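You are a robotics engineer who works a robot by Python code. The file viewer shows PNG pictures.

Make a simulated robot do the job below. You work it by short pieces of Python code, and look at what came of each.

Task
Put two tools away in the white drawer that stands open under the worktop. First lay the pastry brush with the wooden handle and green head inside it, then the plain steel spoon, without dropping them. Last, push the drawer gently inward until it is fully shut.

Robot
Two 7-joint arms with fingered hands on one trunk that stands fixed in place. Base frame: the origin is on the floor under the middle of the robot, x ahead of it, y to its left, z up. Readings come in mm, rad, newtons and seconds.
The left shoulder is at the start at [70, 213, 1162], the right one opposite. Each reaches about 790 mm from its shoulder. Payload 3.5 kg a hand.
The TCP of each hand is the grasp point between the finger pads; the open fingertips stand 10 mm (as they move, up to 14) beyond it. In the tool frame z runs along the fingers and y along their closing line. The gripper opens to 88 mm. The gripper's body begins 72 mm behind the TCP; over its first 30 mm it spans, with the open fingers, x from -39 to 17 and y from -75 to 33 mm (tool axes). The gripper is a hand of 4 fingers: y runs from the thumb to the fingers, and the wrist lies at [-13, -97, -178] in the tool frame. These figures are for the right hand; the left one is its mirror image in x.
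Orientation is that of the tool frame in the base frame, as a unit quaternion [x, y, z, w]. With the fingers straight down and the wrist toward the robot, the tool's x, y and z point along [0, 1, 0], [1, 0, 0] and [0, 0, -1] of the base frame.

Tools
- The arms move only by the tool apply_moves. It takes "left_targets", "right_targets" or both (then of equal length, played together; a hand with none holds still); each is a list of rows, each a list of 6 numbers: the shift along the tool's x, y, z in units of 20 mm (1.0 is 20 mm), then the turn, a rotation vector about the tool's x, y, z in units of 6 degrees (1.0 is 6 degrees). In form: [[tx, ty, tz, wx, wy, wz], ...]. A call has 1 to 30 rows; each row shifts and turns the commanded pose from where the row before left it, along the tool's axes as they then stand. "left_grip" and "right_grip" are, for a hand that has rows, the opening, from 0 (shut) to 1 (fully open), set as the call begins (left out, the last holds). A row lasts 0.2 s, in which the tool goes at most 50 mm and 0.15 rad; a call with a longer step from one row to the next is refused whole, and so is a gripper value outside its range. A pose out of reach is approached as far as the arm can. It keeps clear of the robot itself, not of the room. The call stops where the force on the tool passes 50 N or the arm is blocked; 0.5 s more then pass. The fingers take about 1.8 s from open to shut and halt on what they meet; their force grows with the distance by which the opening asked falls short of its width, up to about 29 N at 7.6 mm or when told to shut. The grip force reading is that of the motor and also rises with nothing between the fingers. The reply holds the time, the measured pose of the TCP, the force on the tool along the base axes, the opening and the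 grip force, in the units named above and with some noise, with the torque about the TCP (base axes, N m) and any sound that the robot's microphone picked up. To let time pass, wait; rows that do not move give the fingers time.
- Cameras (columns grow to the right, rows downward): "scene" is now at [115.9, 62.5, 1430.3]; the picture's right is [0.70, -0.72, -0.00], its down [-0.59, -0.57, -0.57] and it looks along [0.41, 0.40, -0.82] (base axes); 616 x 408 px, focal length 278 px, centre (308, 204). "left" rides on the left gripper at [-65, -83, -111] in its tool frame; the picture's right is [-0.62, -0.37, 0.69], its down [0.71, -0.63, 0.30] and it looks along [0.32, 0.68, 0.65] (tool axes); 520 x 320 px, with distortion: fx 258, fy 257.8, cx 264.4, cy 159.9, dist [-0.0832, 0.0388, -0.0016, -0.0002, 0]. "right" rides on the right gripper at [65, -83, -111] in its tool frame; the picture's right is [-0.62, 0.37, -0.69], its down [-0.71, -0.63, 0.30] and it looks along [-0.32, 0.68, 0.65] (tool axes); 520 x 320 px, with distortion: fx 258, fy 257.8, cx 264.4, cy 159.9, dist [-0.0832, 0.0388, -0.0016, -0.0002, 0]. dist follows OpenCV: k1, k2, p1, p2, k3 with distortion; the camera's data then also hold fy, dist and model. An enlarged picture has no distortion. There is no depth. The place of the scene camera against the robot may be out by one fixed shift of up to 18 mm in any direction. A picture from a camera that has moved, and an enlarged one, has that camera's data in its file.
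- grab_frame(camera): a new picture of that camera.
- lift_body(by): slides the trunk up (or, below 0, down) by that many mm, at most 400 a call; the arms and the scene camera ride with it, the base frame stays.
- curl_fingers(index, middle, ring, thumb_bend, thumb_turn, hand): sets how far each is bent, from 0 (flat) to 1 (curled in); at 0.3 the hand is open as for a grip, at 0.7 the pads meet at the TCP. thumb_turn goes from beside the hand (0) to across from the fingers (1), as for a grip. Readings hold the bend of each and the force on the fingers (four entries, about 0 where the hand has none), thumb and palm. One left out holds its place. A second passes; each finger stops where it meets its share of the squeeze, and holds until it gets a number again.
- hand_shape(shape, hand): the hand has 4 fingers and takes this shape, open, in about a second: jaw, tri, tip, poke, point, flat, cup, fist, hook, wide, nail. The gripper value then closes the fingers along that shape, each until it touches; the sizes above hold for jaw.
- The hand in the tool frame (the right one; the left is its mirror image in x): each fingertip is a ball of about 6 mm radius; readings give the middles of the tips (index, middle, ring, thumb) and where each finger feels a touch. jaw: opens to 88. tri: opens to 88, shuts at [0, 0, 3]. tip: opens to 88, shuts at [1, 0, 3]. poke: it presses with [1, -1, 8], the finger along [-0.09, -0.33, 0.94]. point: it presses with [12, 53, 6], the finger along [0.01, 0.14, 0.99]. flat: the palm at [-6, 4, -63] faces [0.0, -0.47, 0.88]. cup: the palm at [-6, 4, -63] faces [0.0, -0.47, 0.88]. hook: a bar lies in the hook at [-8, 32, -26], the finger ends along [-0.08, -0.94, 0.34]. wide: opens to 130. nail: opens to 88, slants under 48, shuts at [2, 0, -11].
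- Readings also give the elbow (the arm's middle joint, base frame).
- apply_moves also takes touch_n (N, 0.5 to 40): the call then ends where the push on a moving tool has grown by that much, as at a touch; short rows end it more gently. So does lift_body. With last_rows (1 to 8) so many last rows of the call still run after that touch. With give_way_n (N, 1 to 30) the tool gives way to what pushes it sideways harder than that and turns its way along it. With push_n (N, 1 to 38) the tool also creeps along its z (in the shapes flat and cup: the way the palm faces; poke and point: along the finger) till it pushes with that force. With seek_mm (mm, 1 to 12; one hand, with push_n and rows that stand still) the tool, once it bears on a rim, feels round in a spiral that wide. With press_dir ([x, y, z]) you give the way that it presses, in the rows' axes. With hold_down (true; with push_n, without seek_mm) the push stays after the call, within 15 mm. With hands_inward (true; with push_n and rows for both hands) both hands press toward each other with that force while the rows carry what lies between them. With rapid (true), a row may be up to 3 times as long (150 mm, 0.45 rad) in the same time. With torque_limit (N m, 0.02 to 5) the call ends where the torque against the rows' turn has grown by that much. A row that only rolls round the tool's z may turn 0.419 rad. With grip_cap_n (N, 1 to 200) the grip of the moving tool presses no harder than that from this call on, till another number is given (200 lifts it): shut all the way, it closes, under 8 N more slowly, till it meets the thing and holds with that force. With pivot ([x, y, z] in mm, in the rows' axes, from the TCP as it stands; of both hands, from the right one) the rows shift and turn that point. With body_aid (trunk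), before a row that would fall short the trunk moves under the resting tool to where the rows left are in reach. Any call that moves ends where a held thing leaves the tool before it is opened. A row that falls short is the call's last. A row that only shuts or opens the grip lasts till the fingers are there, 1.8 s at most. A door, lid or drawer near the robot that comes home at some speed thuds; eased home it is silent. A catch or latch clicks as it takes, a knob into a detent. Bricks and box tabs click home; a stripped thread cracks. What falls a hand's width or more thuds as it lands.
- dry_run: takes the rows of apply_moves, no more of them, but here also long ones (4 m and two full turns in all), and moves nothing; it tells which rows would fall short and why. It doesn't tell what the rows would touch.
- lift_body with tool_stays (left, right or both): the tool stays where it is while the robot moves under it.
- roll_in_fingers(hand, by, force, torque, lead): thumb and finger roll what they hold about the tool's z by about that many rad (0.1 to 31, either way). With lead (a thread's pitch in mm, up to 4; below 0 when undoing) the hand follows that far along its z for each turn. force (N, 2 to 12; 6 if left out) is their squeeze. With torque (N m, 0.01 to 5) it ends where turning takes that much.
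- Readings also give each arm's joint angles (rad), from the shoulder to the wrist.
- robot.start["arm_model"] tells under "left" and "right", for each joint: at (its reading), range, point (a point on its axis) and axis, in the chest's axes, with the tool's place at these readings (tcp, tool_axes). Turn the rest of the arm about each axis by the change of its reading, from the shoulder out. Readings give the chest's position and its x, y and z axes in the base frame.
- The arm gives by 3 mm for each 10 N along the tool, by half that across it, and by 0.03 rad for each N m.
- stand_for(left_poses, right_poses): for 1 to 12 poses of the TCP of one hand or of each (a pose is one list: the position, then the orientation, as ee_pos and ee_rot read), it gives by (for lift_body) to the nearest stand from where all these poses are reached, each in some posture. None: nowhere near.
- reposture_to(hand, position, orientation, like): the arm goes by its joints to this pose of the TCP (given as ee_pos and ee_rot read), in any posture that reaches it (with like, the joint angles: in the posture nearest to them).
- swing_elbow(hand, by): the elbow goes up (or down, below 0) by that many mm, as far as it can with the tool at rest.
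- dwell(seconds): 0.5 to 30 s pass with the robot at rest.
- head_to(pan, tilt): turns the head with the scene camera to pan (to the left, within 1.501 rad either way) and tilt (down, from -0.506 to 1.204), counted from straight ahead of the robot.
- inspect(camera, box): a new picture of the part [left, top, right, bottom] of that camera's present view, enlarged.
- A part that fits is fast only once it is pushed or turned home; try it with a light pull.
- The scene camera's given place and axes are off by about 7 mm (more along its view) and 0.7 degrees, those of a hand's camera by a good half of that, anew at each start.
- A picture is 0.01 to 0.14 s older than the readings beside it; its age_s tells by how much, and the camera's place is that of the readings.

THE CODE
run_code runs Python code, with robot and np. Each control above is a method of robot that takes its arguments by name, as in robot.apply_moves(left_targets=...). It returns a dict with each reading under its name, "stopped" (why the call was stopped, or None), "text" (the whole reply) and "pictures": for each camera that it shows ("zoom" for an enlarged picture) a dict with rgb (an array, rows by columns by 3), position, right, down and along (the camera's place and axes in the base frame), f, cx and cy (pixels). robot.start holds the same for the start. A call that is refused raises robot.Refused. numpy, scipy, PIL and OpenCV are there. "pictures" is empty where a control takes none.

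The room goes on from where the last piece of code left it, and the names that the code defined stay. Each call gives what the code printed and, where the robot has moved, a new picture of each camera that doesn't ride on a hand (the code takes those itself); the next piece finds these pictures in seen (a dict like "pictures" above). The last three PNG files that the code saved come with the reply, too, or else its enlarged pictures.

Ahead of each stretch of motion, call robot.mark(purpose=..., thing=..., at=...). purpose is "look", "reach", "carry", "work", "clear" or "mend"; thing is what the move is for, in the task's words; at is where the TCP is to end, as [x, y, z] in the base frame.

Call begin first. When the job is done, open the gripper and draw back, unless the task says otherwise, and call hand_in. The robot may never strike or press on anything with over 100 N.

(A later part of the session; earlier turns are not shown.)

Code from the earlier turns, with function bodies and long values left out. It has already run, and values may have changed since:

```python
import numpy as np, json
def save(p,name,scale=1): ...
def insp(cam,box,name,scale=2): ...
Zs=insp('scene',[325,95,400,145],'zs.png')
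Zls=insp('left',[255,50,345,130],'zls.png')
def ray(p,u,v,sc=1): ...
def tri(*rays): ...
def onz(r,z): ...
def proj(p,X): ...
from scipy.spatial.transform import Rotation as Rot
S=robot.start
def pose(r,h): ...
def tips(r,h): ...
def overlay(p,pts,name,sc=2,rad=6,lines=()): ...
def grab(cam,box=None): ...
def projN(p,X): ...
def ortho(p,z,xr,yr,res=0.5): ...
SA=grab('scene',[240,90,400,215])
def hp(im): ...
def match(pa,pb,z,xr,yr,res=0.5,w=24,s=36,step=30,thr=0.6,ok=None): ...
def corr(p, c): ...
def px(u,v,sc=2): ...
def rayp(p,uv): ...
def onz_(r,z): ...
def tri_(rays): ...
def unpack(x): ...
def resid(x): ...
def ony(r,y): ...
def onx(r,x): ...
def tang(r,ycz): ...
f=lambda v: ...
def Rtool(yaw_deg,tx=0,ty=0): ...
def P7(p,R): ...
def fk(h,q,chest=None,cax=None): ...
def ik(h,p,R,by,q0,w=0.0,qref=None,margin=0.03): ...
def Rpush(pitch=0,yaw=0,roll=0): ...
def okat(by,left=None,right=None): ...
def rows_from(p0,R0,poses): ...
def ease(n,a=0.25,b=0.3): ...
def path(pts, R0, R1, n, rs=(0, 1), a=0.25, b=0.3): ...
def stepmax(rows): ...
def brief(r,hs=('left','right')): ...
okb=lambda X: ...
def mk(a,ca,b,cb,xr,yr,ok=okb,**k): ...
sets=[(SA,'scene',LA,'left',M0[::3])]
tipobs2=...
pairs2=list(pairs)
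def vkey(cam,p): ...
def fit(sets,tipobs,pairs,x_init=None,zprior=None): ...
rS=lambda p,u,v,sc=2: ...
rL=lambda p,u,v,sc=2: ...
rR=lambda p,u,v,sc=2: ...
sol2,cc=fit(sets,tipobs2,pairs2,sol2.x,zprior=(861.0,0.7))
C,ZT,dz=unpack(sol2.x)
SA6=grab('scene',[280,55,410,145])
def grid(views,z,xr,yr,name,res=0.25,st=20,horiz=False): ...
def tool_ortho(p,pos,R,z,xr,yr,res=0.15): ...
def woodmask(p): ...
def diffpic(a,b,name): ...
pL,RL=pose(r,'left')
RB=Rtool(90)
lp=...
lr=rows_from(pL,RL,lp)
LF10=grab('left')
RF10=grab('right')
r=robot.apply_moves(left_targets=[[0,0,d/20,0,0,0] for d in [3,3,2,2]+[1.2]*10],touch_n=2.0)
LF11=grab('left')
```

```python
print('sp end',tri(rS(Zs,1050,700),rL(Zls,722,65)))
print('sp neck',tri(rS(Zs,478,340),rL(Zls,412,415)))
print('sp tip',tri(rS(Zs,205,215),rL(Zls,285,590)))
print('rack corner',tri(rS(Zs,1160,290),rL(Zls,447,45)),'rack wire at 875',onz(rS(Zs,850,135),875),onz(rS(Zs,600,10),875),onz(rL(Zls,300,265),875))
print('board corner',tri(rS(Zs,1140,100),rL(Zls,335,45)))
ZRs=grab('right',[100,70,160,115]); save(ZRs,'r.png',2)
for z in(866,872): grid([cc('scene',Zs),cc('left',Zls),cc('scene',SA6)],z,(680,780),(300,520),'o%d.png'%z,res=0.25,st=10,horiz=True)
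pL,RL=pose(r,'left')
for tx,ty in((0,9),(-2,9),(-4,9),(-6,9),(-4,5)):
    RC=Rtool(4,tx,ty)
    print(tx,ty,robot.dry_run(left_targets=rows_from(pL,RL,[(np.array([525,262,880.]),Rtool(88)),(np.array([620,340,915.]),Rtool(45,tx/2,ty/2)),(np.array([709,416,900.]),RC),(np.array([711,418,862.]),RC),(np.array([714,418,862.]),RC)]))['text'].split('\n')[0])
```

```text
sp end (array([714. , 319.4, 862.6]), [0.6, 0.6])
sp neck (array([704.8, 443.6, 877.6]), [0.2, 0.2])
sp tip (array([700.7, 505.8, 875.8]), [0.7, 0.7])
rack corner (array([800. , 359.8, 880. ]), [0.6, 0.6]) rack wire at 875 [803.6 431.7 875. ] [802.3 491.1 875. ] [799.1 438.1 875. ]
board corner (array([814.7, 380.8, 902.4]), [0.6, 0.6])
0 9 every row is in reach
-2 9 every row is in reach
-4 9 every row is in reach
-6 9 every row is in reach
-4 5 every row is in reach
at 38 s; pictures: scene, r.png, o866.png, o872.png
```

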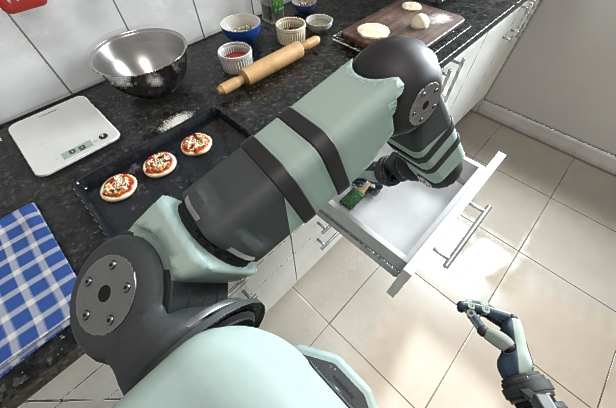

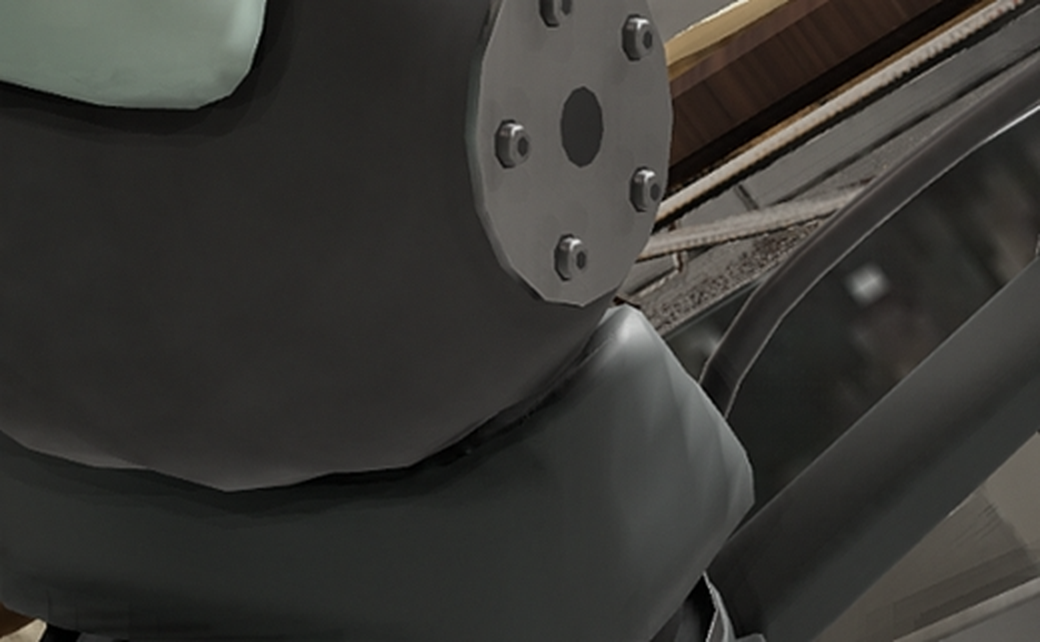

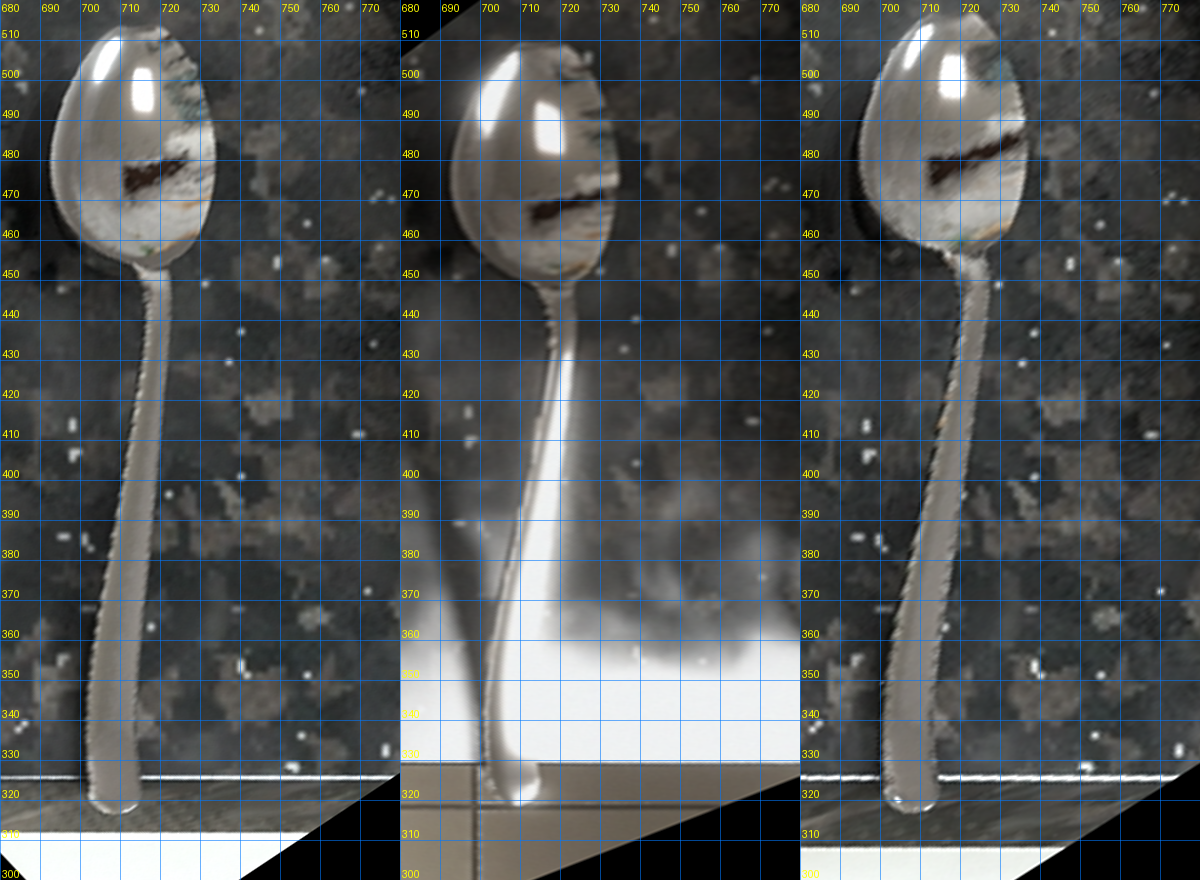

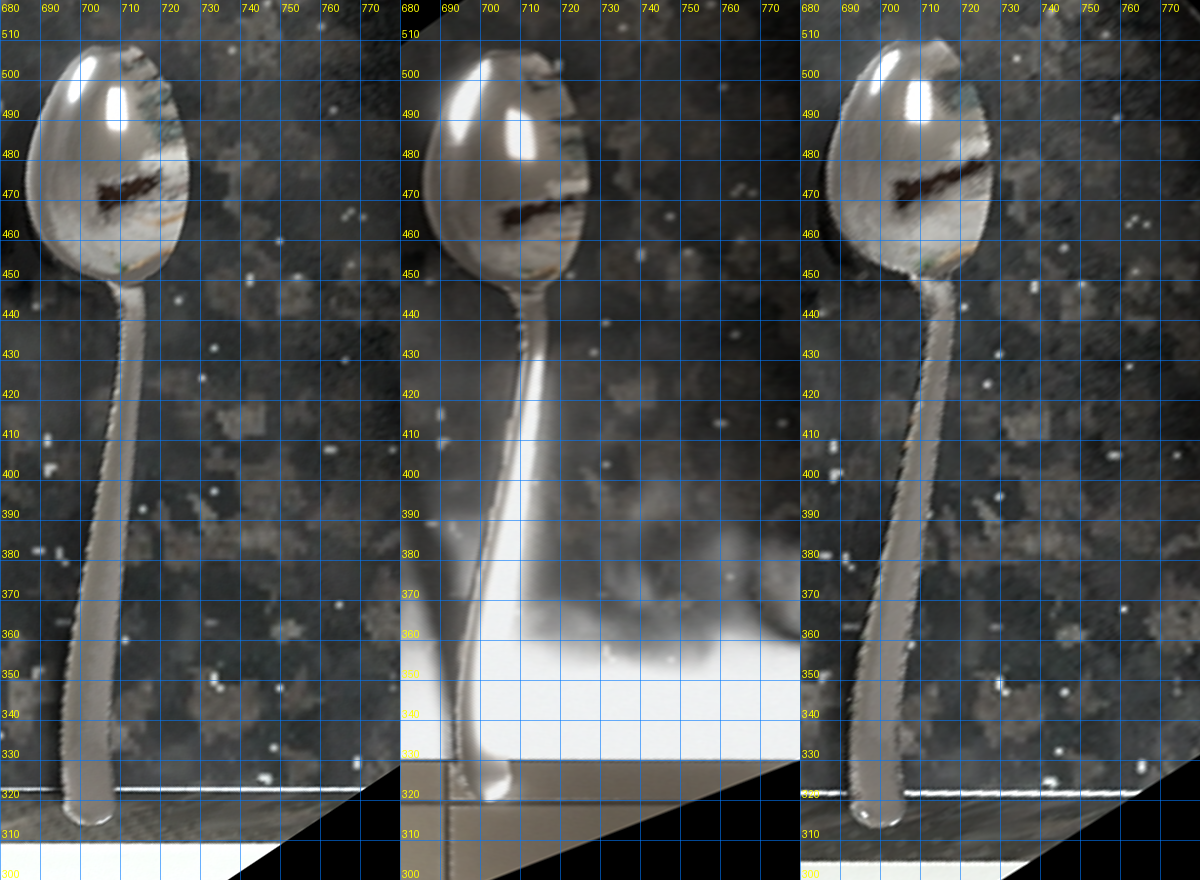

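```python
robot.mark(purpose='clear',thing='pastry brush',at=[522,258,765])
r=robot.apply_moves(left_targets=[[0,0,-d/20,0,0,0] for d in(0.5,0,0,0,2,6,12,18)],left_grip=0.43); brief(r,['left'])
print([ (k,v) for k,v in r.items() if 'touch' in k or 'sound' in k])
LF12=grab('left'); save(LF12,'l.png',2)
pL,RL=pose(r,'left'); RC=Rtool(4,-3,10)
GC=np.array([706.5,422,876.])     # handle at the spoon's balance point
pre=GC+RC@np.array([0,0,11.])-RC[:,2]*30
print(pre)
lp=path([pL,(522,256,860),(530,245,930),(610,300,935),(690,395,935),pre],RL,RC,20,rs=(0.2,0.95),a=0.15,b=0.35)
print(np.array([p for p,_ in lp]).round(0).T)
lr=rows_from(pL,RL,lp); print(stepmax(lr)); print(robot.dry_run(left_targets=lr)['text'])
```

```text
stopped: None clock 41.3
left pos [522.2, 259.3, 761.0] rot [-0.004, 1.0, 0.001, 0.0] F [-0.1, 0.5, -0.6] w 38.6 gf 0.0
   bend [0.61, 0.93, 0.95, 0.4, 1.0] ff [0.0, 0.0, 0.0, 0.0, 0.0, 0.0] tips [[-0.8, 24.6, -11.0], [8.0, -2.7, -39.8], [21.1, -5.8, -45.7], [-1.9, -26.2, -11.3]]
   q [2.1, -0.113, 0.236, 1.525, 0.932, -0.517, 1.297] elbow [337.8, 173.2, 1154.7]
chest [3.0, -0.8, 1028.6]
[]
[705.74311174 418.64121534 894.68544048]
[[522. 522. 523. 526. 530. 537. 549. 563. 579. 595. 612. 628. 644. 659. 673. 686. 695. 701. 705. 706.]
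 [259. 258. 258. 257. 258. 261. 267. 277. 289. 302. 317. 332. 348. 364. 379. 393. 404. 412. 417. 419.]
 [767. 783. 804. 827. 849. 869. 888. 902. 912. 919. 923. 925. 925. 923. 920. 915. 909. 902. 897. 895.]]
(np.float64(22.4), np.float64(0.123))
every row is in reach
left fingertips at the last pose, as now bent (base frame): [[730.0, 417.0, 906.0], [700.0, 420.0, 935.0], [696.0, 431.0, 943.0], [679.0, 414.0, 905.0]]
at 41 s; pictures: scene, l.png
```

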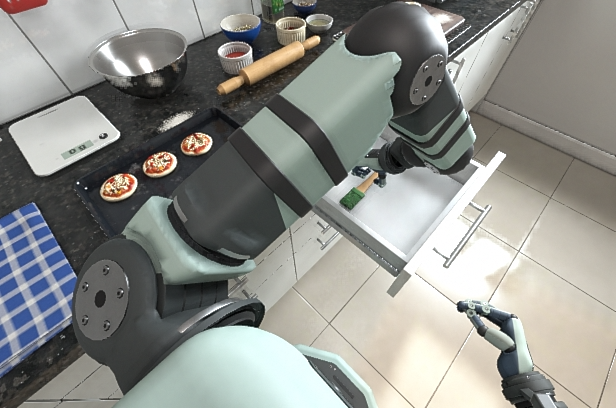

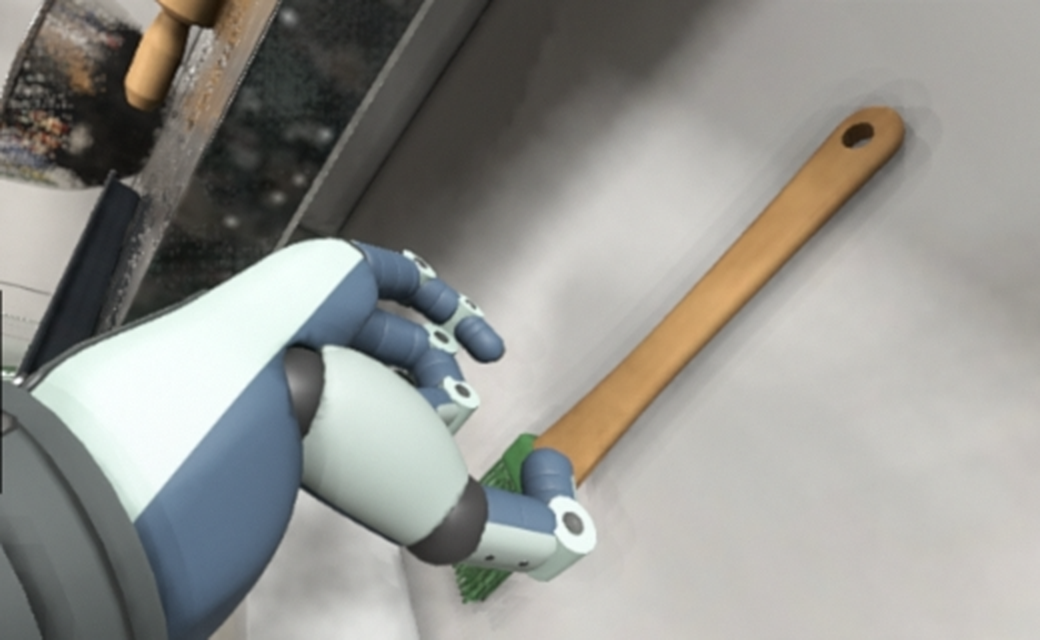

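```python
robot.mark(purpose='reach',thing='steel spoon',at=[707,424,865])
r=robot.apply_moves(left_targets=lr,left_grip=0.21); brief(r,['left']); S13=r
LF13=grab('left'); save(LF13,'l.png',2)
u=proj(corr(grab('right'),C['right']),[707,422,885]); print(u)
ZR13=grab('right',[int(u[0]-30),int(u[1]-20),int(u[0]+30),int(u[1]+17)]); overlay(corr(ZR13,C['right']),tips(r,'left')[[0,3]],'r.png')
u=proj(corr(grab('scene'),C['scene']),[707,422,885]); print(u)
ZS13=grab('scene',[int(u[0]-38),int(u[1]-25),int(u[0]+38),int(u[1]+25)]); overlay(corr(ZS13,C['scene']),tips(r,'left')[[0,3]],'s.png')
```

```text
stopped: None clock 46.4
left pos [705.3, 417.5, 894.3] rot [0.679, 0.729, 0.077, -0.044] F [-0.7, -0.9, 0.3] w 19.9 gf 0.0
   bend [0.71, 0.93, 0.95, 0.5, 1.0] ff [0.0, 0.0, 0.0, 0.0, 0.0, 0.0] tips [[-2.7, 15.4, -10.9], [7.7, -3.0, -39.5], [21.0, -6.4, -46.7], [-1.6, -16.3, -12.3]]
   q [2.096, 0.305, -0.129, 0.86, -0.009, -0.492, -0.323] elbow [329.0, 303.5, 1145.6]
chest [3.8, -0.8, 1029.2]
[127.436646  84.040564]
[367.4561639   73.97627267]
at 46 s; pictures: scene, l.png, r.png, s.png
```

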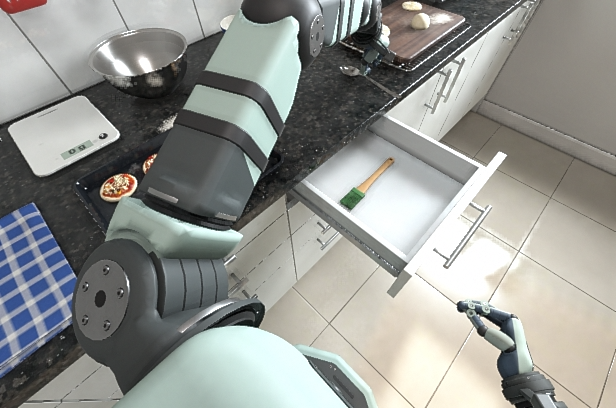

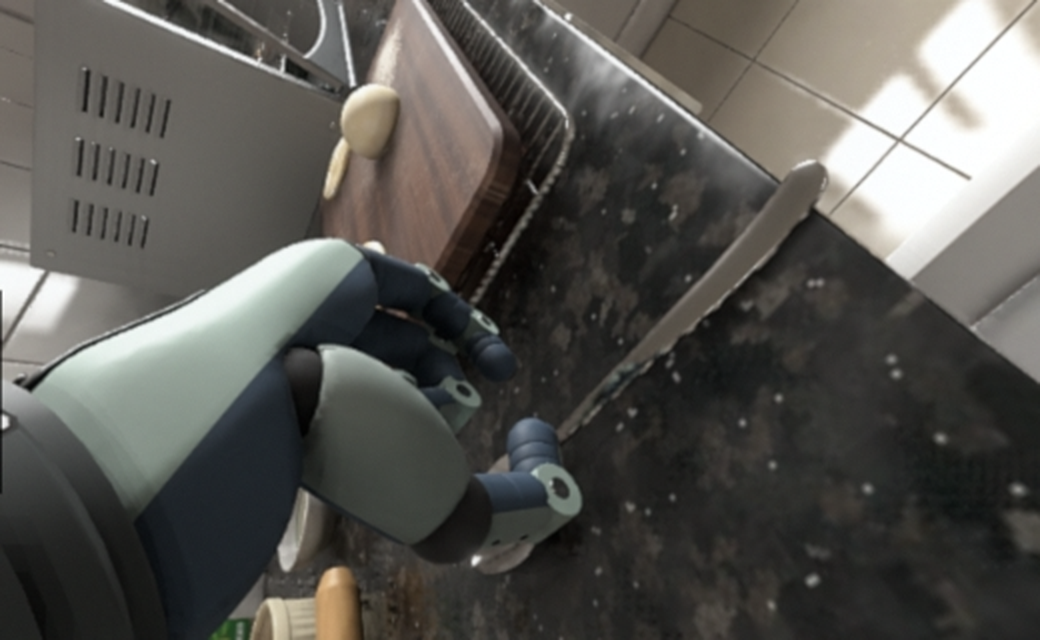

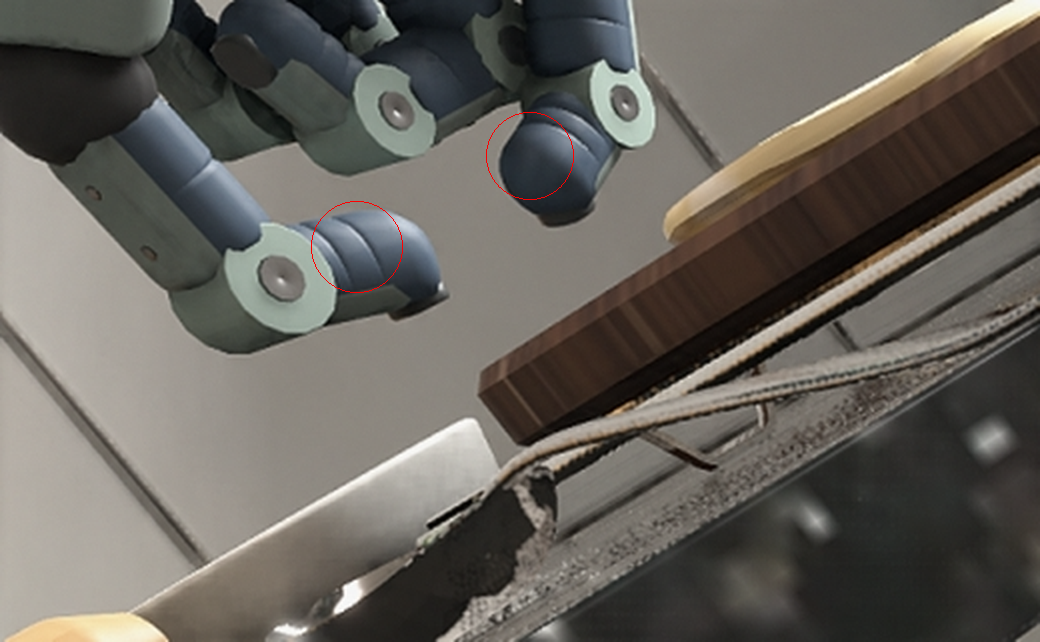

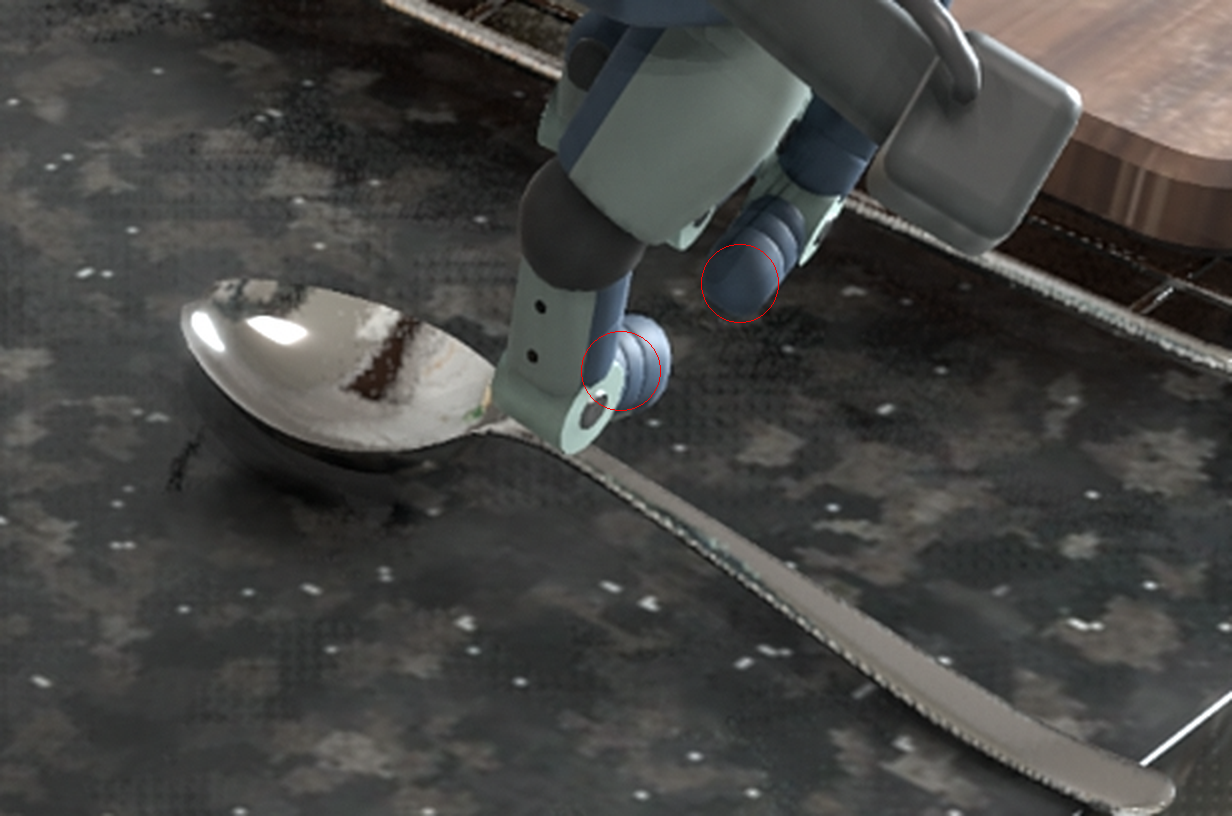

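```python
ZL13=grab('left',[225,150,345,245]); save(ZL13,'l.png',2)
ZR13b=grab('right',[108,62,148,92]); save(ZR13b,'r.png',2)
ZR13c=grab('right',[112,70,172,100]); save(ZR13c,'r2.png',2)
LA13=grab('left',[260,40,520,320]); SA13=grab('scene',[310,60,410,130])
```

```text
at 46 s; pictures: l.png, r.png, r2.png
```

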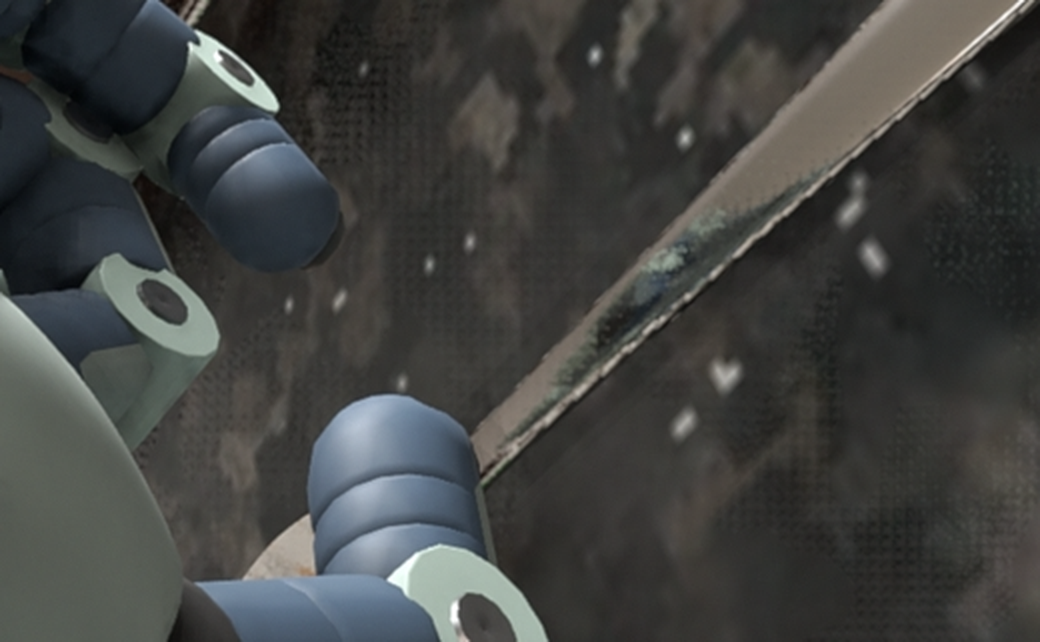

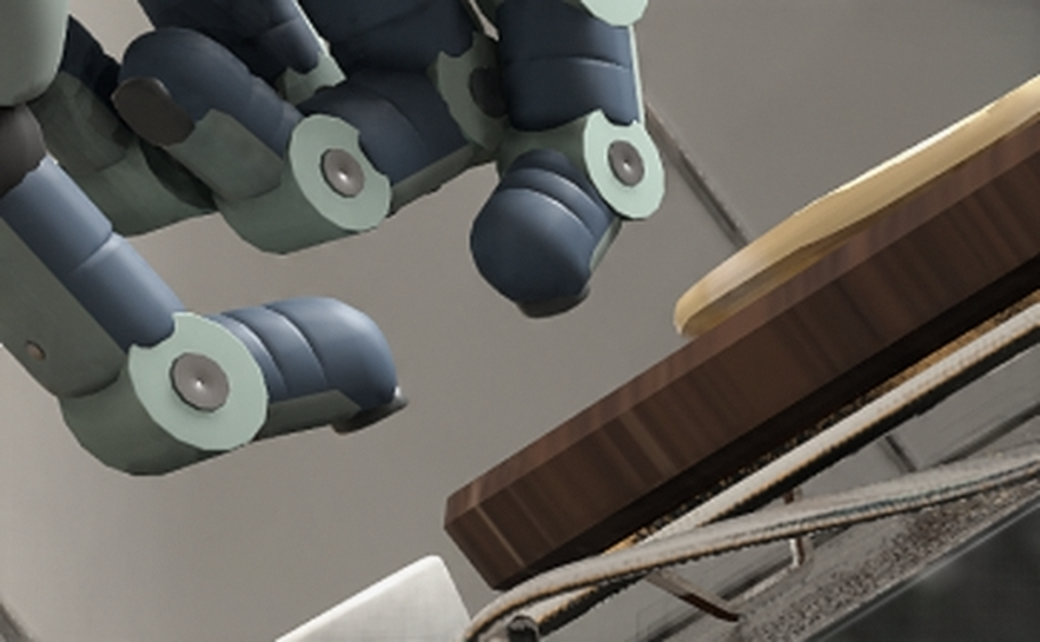

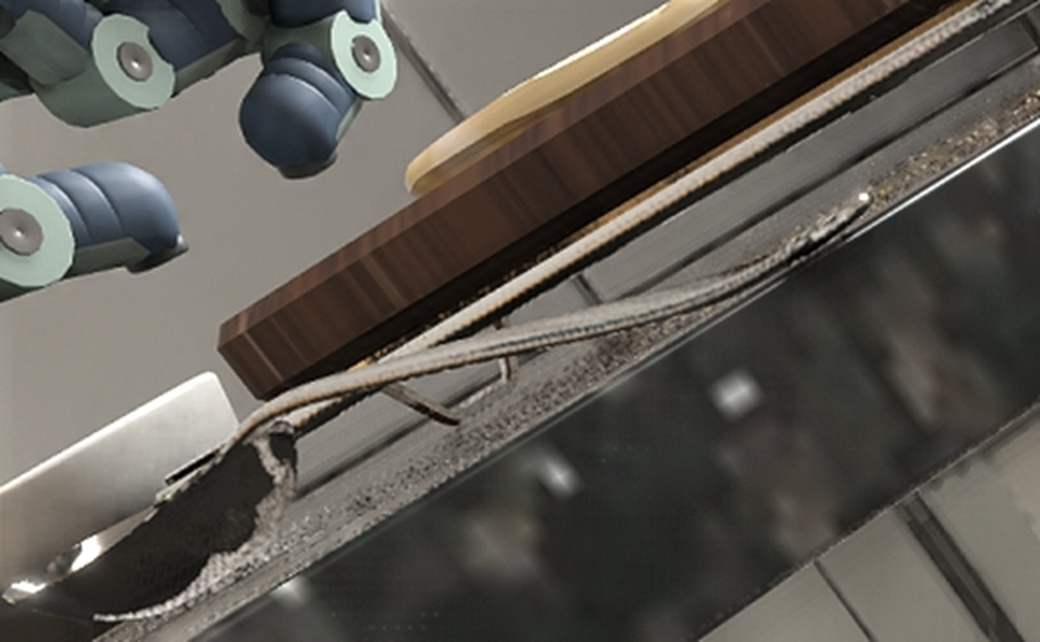

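```python
oks=lambda X:X[1]>340 and not(680<X[0]<735) and X[0]<795 and X[0]>600
sets3=[s_[:4]+(s_[4][::2],) for s_ in sets]
for a,ca,b,cb in((SA,'scene',LA13,'left'),(SA13,'scene',LA13,'left'),(SA,'scene',SA13,'scene')):
    s_=mk(a,ca,b,cb,(580,810),(310,520),ok=oks,s=16,step=20,w=20,thr=0.55); M=s_[4]; sets3.append(s_[:4]+(M[::max(1,len(M)//25)],))
T13=tips(S13,'left')
pi_=[('left',ZL13,px(271,205)),('right',ZR13b,px(533,243)),('scene',ZS13,px(741,283))]
pt_=[('left',ZL13,px(393,478)),('right',ZR13b,px(338,360)),('scene',ZS13,px(632,355))]
ppin=[('left',ZL13,px(484,628)),('right',ZR13b,px(200,382)),('scene',ZS13,px(594,410))]
ppin2=[('left',ZL13,px(234,66)),('right',ZR13b,px(626,162))]
ppin3=[('left',ZL13,px(161,299)),('right',ZR13b,px(343,172))]
pend=[('left',LF13,px(818,165)),('right',ZR13c,px(858,203)),('scene',ZS13,px(1166,803))]
sol3,cc=fit(sets3,tipobs2+[('left',ZL13,px(271,205),T13[0]),('left',ZL13,px(393,478),T13[3])],pairs2+[pi_,pt_,ppin,ppin2,ppin3,pend],sol2.x,zprior=(860.5,0.7)); C3,ZT3,_=unpack(sol3.x)
p13,R13=pose(S13,'left')
tl=lambda X:(R13.T@(np.array(X)-p13)).round(1)
def trip(pr): return tri(*[rayp(cc(c,p),uv) for c,p,uv in pr])
for nm,pr in(('index',pi_),('thumb',pt_),('thumb pin',ppin),('index pin',ppin2),('end',pend)):
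    X,e=trip(pr); print(nm,X,e,'tool',tl(X))
print('readings',S13['left_fingertips'])
# handle centre line: left-camera polyline against right-camera polyline
def dense(P,n=200):
    P=np.array(P,float); t=np.r_[0,np.cumsum(np.linalg.norm(np.diff(P,axis=0),axis=1))]; u=np.linspace(0,t[-1],n); return np.c_[np.interp(u,t,P[:,0]),np.interp(u,t,P[:,1])]
Rline=dense([(245,428),(270,408),(300,395),(350,381),(400,369),(450,356),(500,343),(550,331),(600,318),(650,306),(700,291),(750,272)])
Rrays=[rR(ZR13c,*uv) for uv in Rline]
for nm,rf,P in(('left',lambda uv:rL(ZL13,*uv),[(484,455),(540,401),(600,344),(660,288),(730,225),(800,161),(880,88),(960,15)]),('scene',lambda uv:rS(ZS13,*uv),[(540,436),(600,463),(660,500),(720,542),(780,584),(840,626),(900,667)])):
  for uv in P:
    a=rf(uv); best=min(((tri(a,b)) for b in Rrays),key=lambda t:np.linalg.norm(np.cross(tri_([a,a]) if False else t[0]-a[0],a[1]))); print(nm,best[0],best[1],'tool',tl(best[0]))
for nm,uv,y in(('index nail bottom',(555,312),T13[0][1]),('thumb nail bottom',(378,420),T13[3][1]),('thumb nail front',(408,398),T13[3][1])):
    X=ony(rR(ZR13b,*uv),y); print(nm,X,tl(X))
```

```text
126 [2.2 0.3 0. ]
109 [2.5 0.7 0. ]
199 [-0.2 -0.5  0. ]
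{'scene': array([ 5.18,  7.3 ,  7.83, -0.26, -0.54,  0.3 ]), 'left': array([ 3.26, -0.71, -6.29, -0.16,  0.15,  0.37]), 'right': array([-2.73, -3.39,  4.18,  0.35,  0.08, -0.12])} z 860.4731723176885 dz 0.5000976486156271 cost 24.949349366019902 617
[[ 0.11 -0.07  0.06 -0.01 -0.01  0.01]
 [ 0.04  0.12 -0.32  0.01 -0.01 -0.02]
 [-0.03  0.06 -0.08 -0.    0.   -0.  ]
 [-0.44 -0.14  0.37 -0.04 -0.01  0.01]
 [-0.05 -0.82 -0.02  0.03  0.    0.  ]
 [ 0.72  0.77 -0.17 -0.02  0.03  0.02]
 [-0.06  0.03  0.05  0.01 -0.01  0.  ]
 [-0.07  0.06  0.18 -0.02  0.01 -0.02]
 [-0.04 -0.19 -0.04  0.03 -0.    0.01]]
sd z 0.6478701288235513
index [722.9 415.5 904.9] [0.8, 0.3, 0.9] tool [ -1.5  18.  -10.1]
thumb [692.7 414.7 904.1] [1.2, 0.6, 1.2] tool [ -0.2 -12.2 -10.6]
thumb pin [673.2 407.2 907.5] [0.4, 0.3, 0.5] tool [ -5.5 -32.  -16.1]
index pin [737.4 411.7 907.7] [0.1, 0.1] tool [ -5.8  32.3 -12.9]
end [714.3 319.3 861.5] [0.2, 0.3, 0.3] tool [-102.7    0.7   15.8]
readings [[-2.7, 15.4, -10.9], [7.7, -3.0, -39.5], [21.0, -6.4, -46.7], [-1.6, -16.3, -12.3]]
left [708.5 431.1 875.3] [0.1, 0.1] tool [ 9.9  3.1 21.2]
left [708.6 422.4 874. ] [0.0, 0.0] tool [ 1.1  2.5 21. ]
left [709.2 413.6 872.3] [0.0, 0.0] tool [-7.8  2.5 21.1]
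left [709.2 405.1 870.9] [0.1, 0.1] tool [-16.4   1.8  21.1]
left [709.5 395.7 869.2] [0.1, 0.1] tool [-26.    1.4  21.1]
left [709.6 386.6 867.7] [0.0, 0.0] tool [-35.2   0.8  21. ]
left [709.8 376.7 865.9] [0.0, 0.0] tool [-45.2   0.3  21.1]
left [709.8 367.2 864.4] [0.0, 0.0] tool [-54.8  -0.4  21. ]
scene [708.  438.1 876. ] [0.0, 0.0] tool [17.   3.1 21.7]
scene [710.8 427.8 874.4] [0.0, 0.0] tool [ 6.4  5.1 21.6]
scene [712.1 416.4 872.2] [0.1, 0.1] tool [-5.3  5.5 21.8]
scene [712.1 404.1 870.1] [0.0, 0.0] tool [-17.8   4.6  21.8]
scene [712.1 391.9 868.1] [0.1, 0.1] tool [-30.1   3.7  21.7]
scene [712.3 379.9 866. ] [0.0, 0.0] tool [-42.2   3.   21.7]
scene [713.  368.2 863.7] [0.0, 0.0] tool [-54.2   2.8  22. ]
index nail bottom [718.8 414.  898. ] [-3.8 13.4 -3.7]
thumb nail bottom [691.1 412.7 896.8] [ -3.2 -14.3  -3.9]
thumb nail front [695.8 412.7 897.3] [-3.5 -9.6 -4.2]
at 46 s; pictures: none, as the robot has not moved
```

```python
pL,RL=p13,R13
RG=RL@Rot.from_euler('z',2.5,degrees=True).as_matrix()
tgt=pL+RL@np.array([6,0,30.3])
lp=path([pL,pL+RL@np.array([6,0,15]),tgt],RL,RG,6,rs=(0,0.7),a=0.25,b=0.6)
lr=rows_from(pL,RL,lp); t=robot.dry_run(left_targets=lr)['text']; print(t)
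if t.startswith('every'):
    r=robot.apply_moves(left_targets=lr,left_grip=0.15); brief(r,['left']); S14=r
    ZL14=grab('left',[225,150,345,245]); save(ZL14,'l.png',2)
    ZR14=grab('right',[110,74,150,102]); save(ZR14,'r.png',2)
    ZS14=grab('scene',[345,60,395,93]); save(ZS14,'s.png',2)
```

```text
every row is in reach
left fingertips at the last pose, as now bent (base frame): [[721.0, 426.0, 877.0], [702.0, 430.0, 905.0], [698.0, 442.0, 915.0], [690.0, 426.0, 876.0]]
stopped: None clock 48.0
left pos [706.4, 429.6, 865.7] rot [0.695, 0.714, 0.076, -0.044] F [-0.4, -0.7, -0.8] w 14.6 gf 0.1
   bend [0.72, 0.93, 0.95, 0.5, 1.0] ff [0.0, 0.0, 0.0, 0.1, 0.0, 0.1] tips [[-1.5, 12.4, -10.4], [7.7, -3.0, -39.5], [21.3, -5.6, -45.7], [-2.2, -14.6, -10.6]]
   q [2.023, 0.346, -0.119, 0.81, -0.063, -0.475, -0.36] elbow [332.9, 316.1, 1124.8]
chest [3.8, -0.8, 1029.2]
at 48 s; pictures: scene, l.png, r.png, s.png
```

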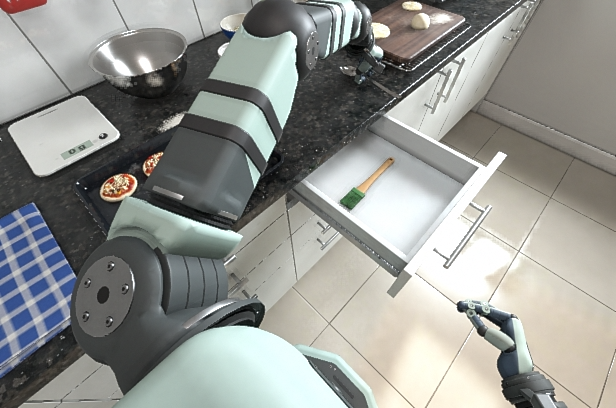

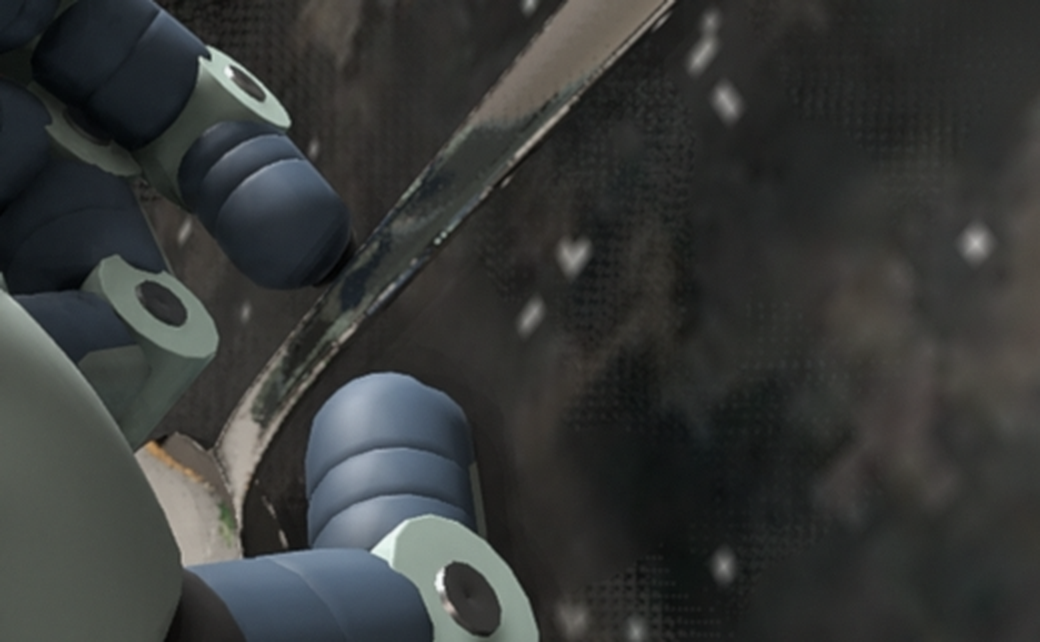

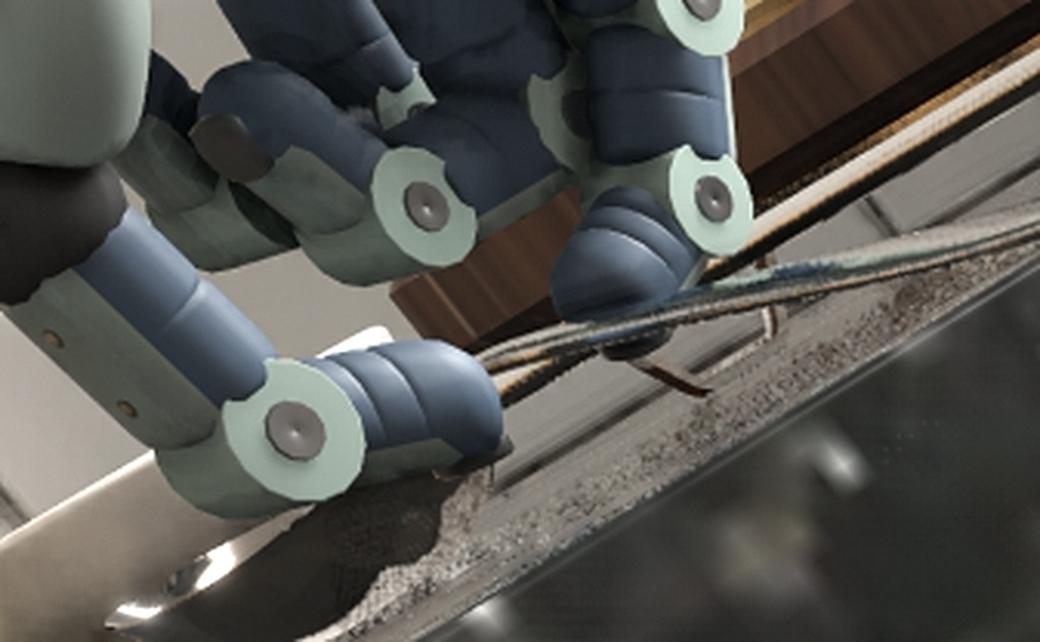

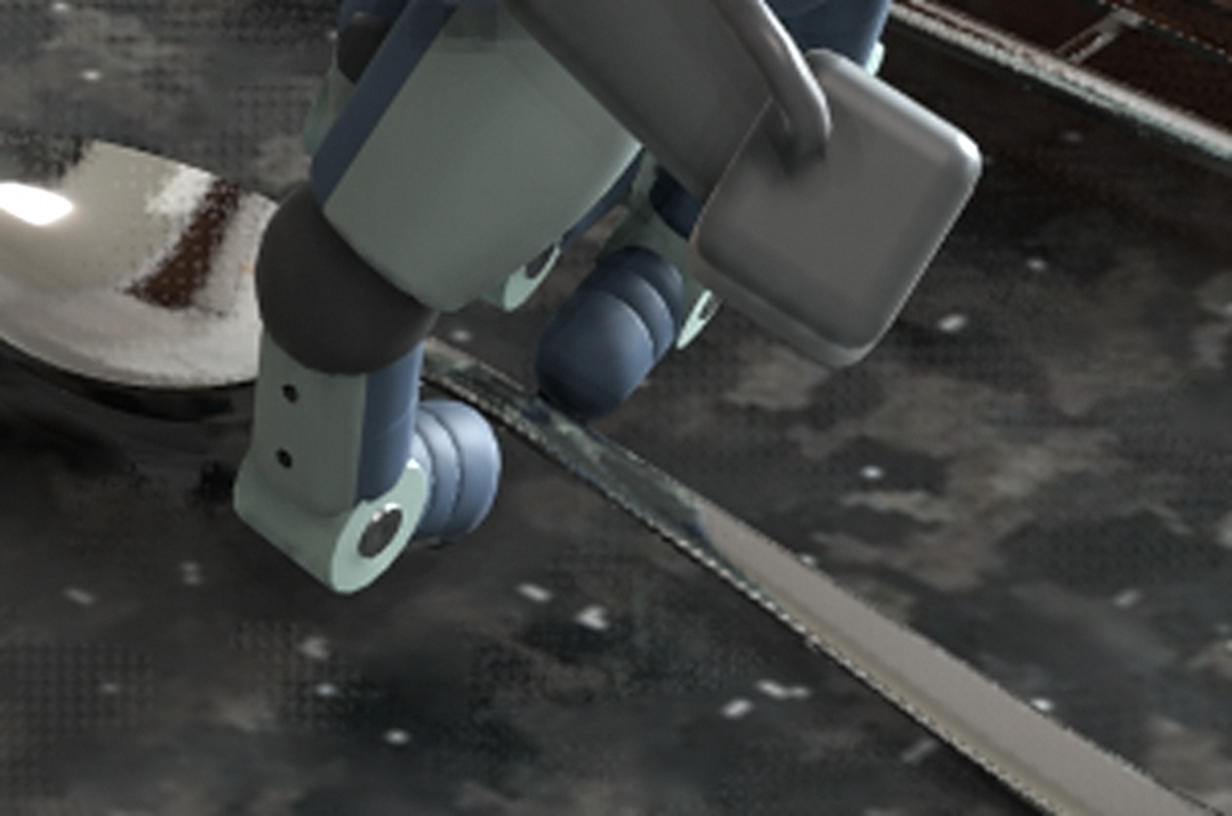

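```python
rL3=lambda p,u,v: ray(corr(p,C3['left']),u,v,2)
rRv=lambda p,u,v: ray(cc('right',p),u,v,2)
rSv=lambda p,u,v: ray(cc('scene',p),u,v,2)
Xi,e=tri(rL3(ZL14,282,223),rRv(ZR14,613,284),rSv(ZS14,593,362)); print('index',Xi,e)
Xt,e=tri(rL3(ZL14,387,455),rRv(ZR14,442,400),rSv(ZS14,442,462)); print('thumb',Xt,e)
print('index nail',ony(rRv(ZR14,640,358),Xi[1]),'thumb nail',ony(rRv(ZR14,485,466),Xt[1]))
Rline=dense([(480,366),(520,350),(560,340),(620,327),(700,304),(800,279),(900,251)])
Rrays=[rRv(ZR14,*uv) for uv in Rline]
for uv in [(262,405),(300,355),(345,298),(395,240),(450,180)]:
    a=rL3(ZL14,*uv); best=min(((tri(a,b)) for b in Rrays),key=lambda t:np.linalg.norm(np.cross(t[0]-a[0],a[1]))); print(best)
```

```text
index [721.8 426.4 875.8] [0.8, 0.3, 0.7]
thumb [696.2 427.  874.5] [0.4, 0.1, 0.4]
index nail [718.4 426.4 868.4] thumb nail [695.3 427.  867.1]
(array([711.1, 439. , 875.4]), [0.0, 0.0])
(array([711.6, 432.5, 874.7]), [0.0, 0.0])
(array([712.5, 425.7, 873.4]), [0.0, 0.0])
(array([713.4, 418.7, 871.8]), [0.0, 0.0])
(array([713.4, 410.9, 870.6]), [0.0, 0.0])
at 48 s; pictures: none, as the robot has not moved
```

```python
r=robot.apply_moves(left_targets=[[0,2.5/20,0,0,0,0]]+[[0]*6]*6,left_grip=0.0,grip_cap_n=5); brief(r,['left']); S15=r; print(r.get('left_touch'))
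ZL15=grab('left',[225,150,345,245]); save(ZL15,'l.png',2); LF15=grab('left')
ZR15=grab('right',[110,74,150,102]); save(ZR15,'r.png',2)
ZS15=grab('scene',[345,60,395,93]); save(ZS15,'s.png',2); ZRw15=grab('right',[100,66,170,110])
```

```text
stopped: None clock 49.7
left pos [709.3, 430.4, 865.9] rot [0.695, 0.714, 0.076, -0.044] F [0.1, 0.5, 0.4] w 2.8 gf 4.9
   bend [0.75, 0.98, 0.99, 0.5, 1.0] ff [3.5, 0.0, 0.0, 0.0, 3.5, 0.0] tips [[-3.9, 5.2, -11.4], [7.8, -2.8, -46.2], [21.5, -5.8, -52.3], [-2.3, -8.7, -11.9]]
   q [2.009, 0.346, -0.115, 0.784, -0.063, -0.487, -0.356] elbow [331.3, 317.0, 1121.6]
chest [3.8, -0.8, 1029.2]
[[-2.9, 2.0, -11.6], None, None, [-2.9, -4.2, -10.9]]
at 50 s; pictures: scene, l.png, r.png, s.png
```

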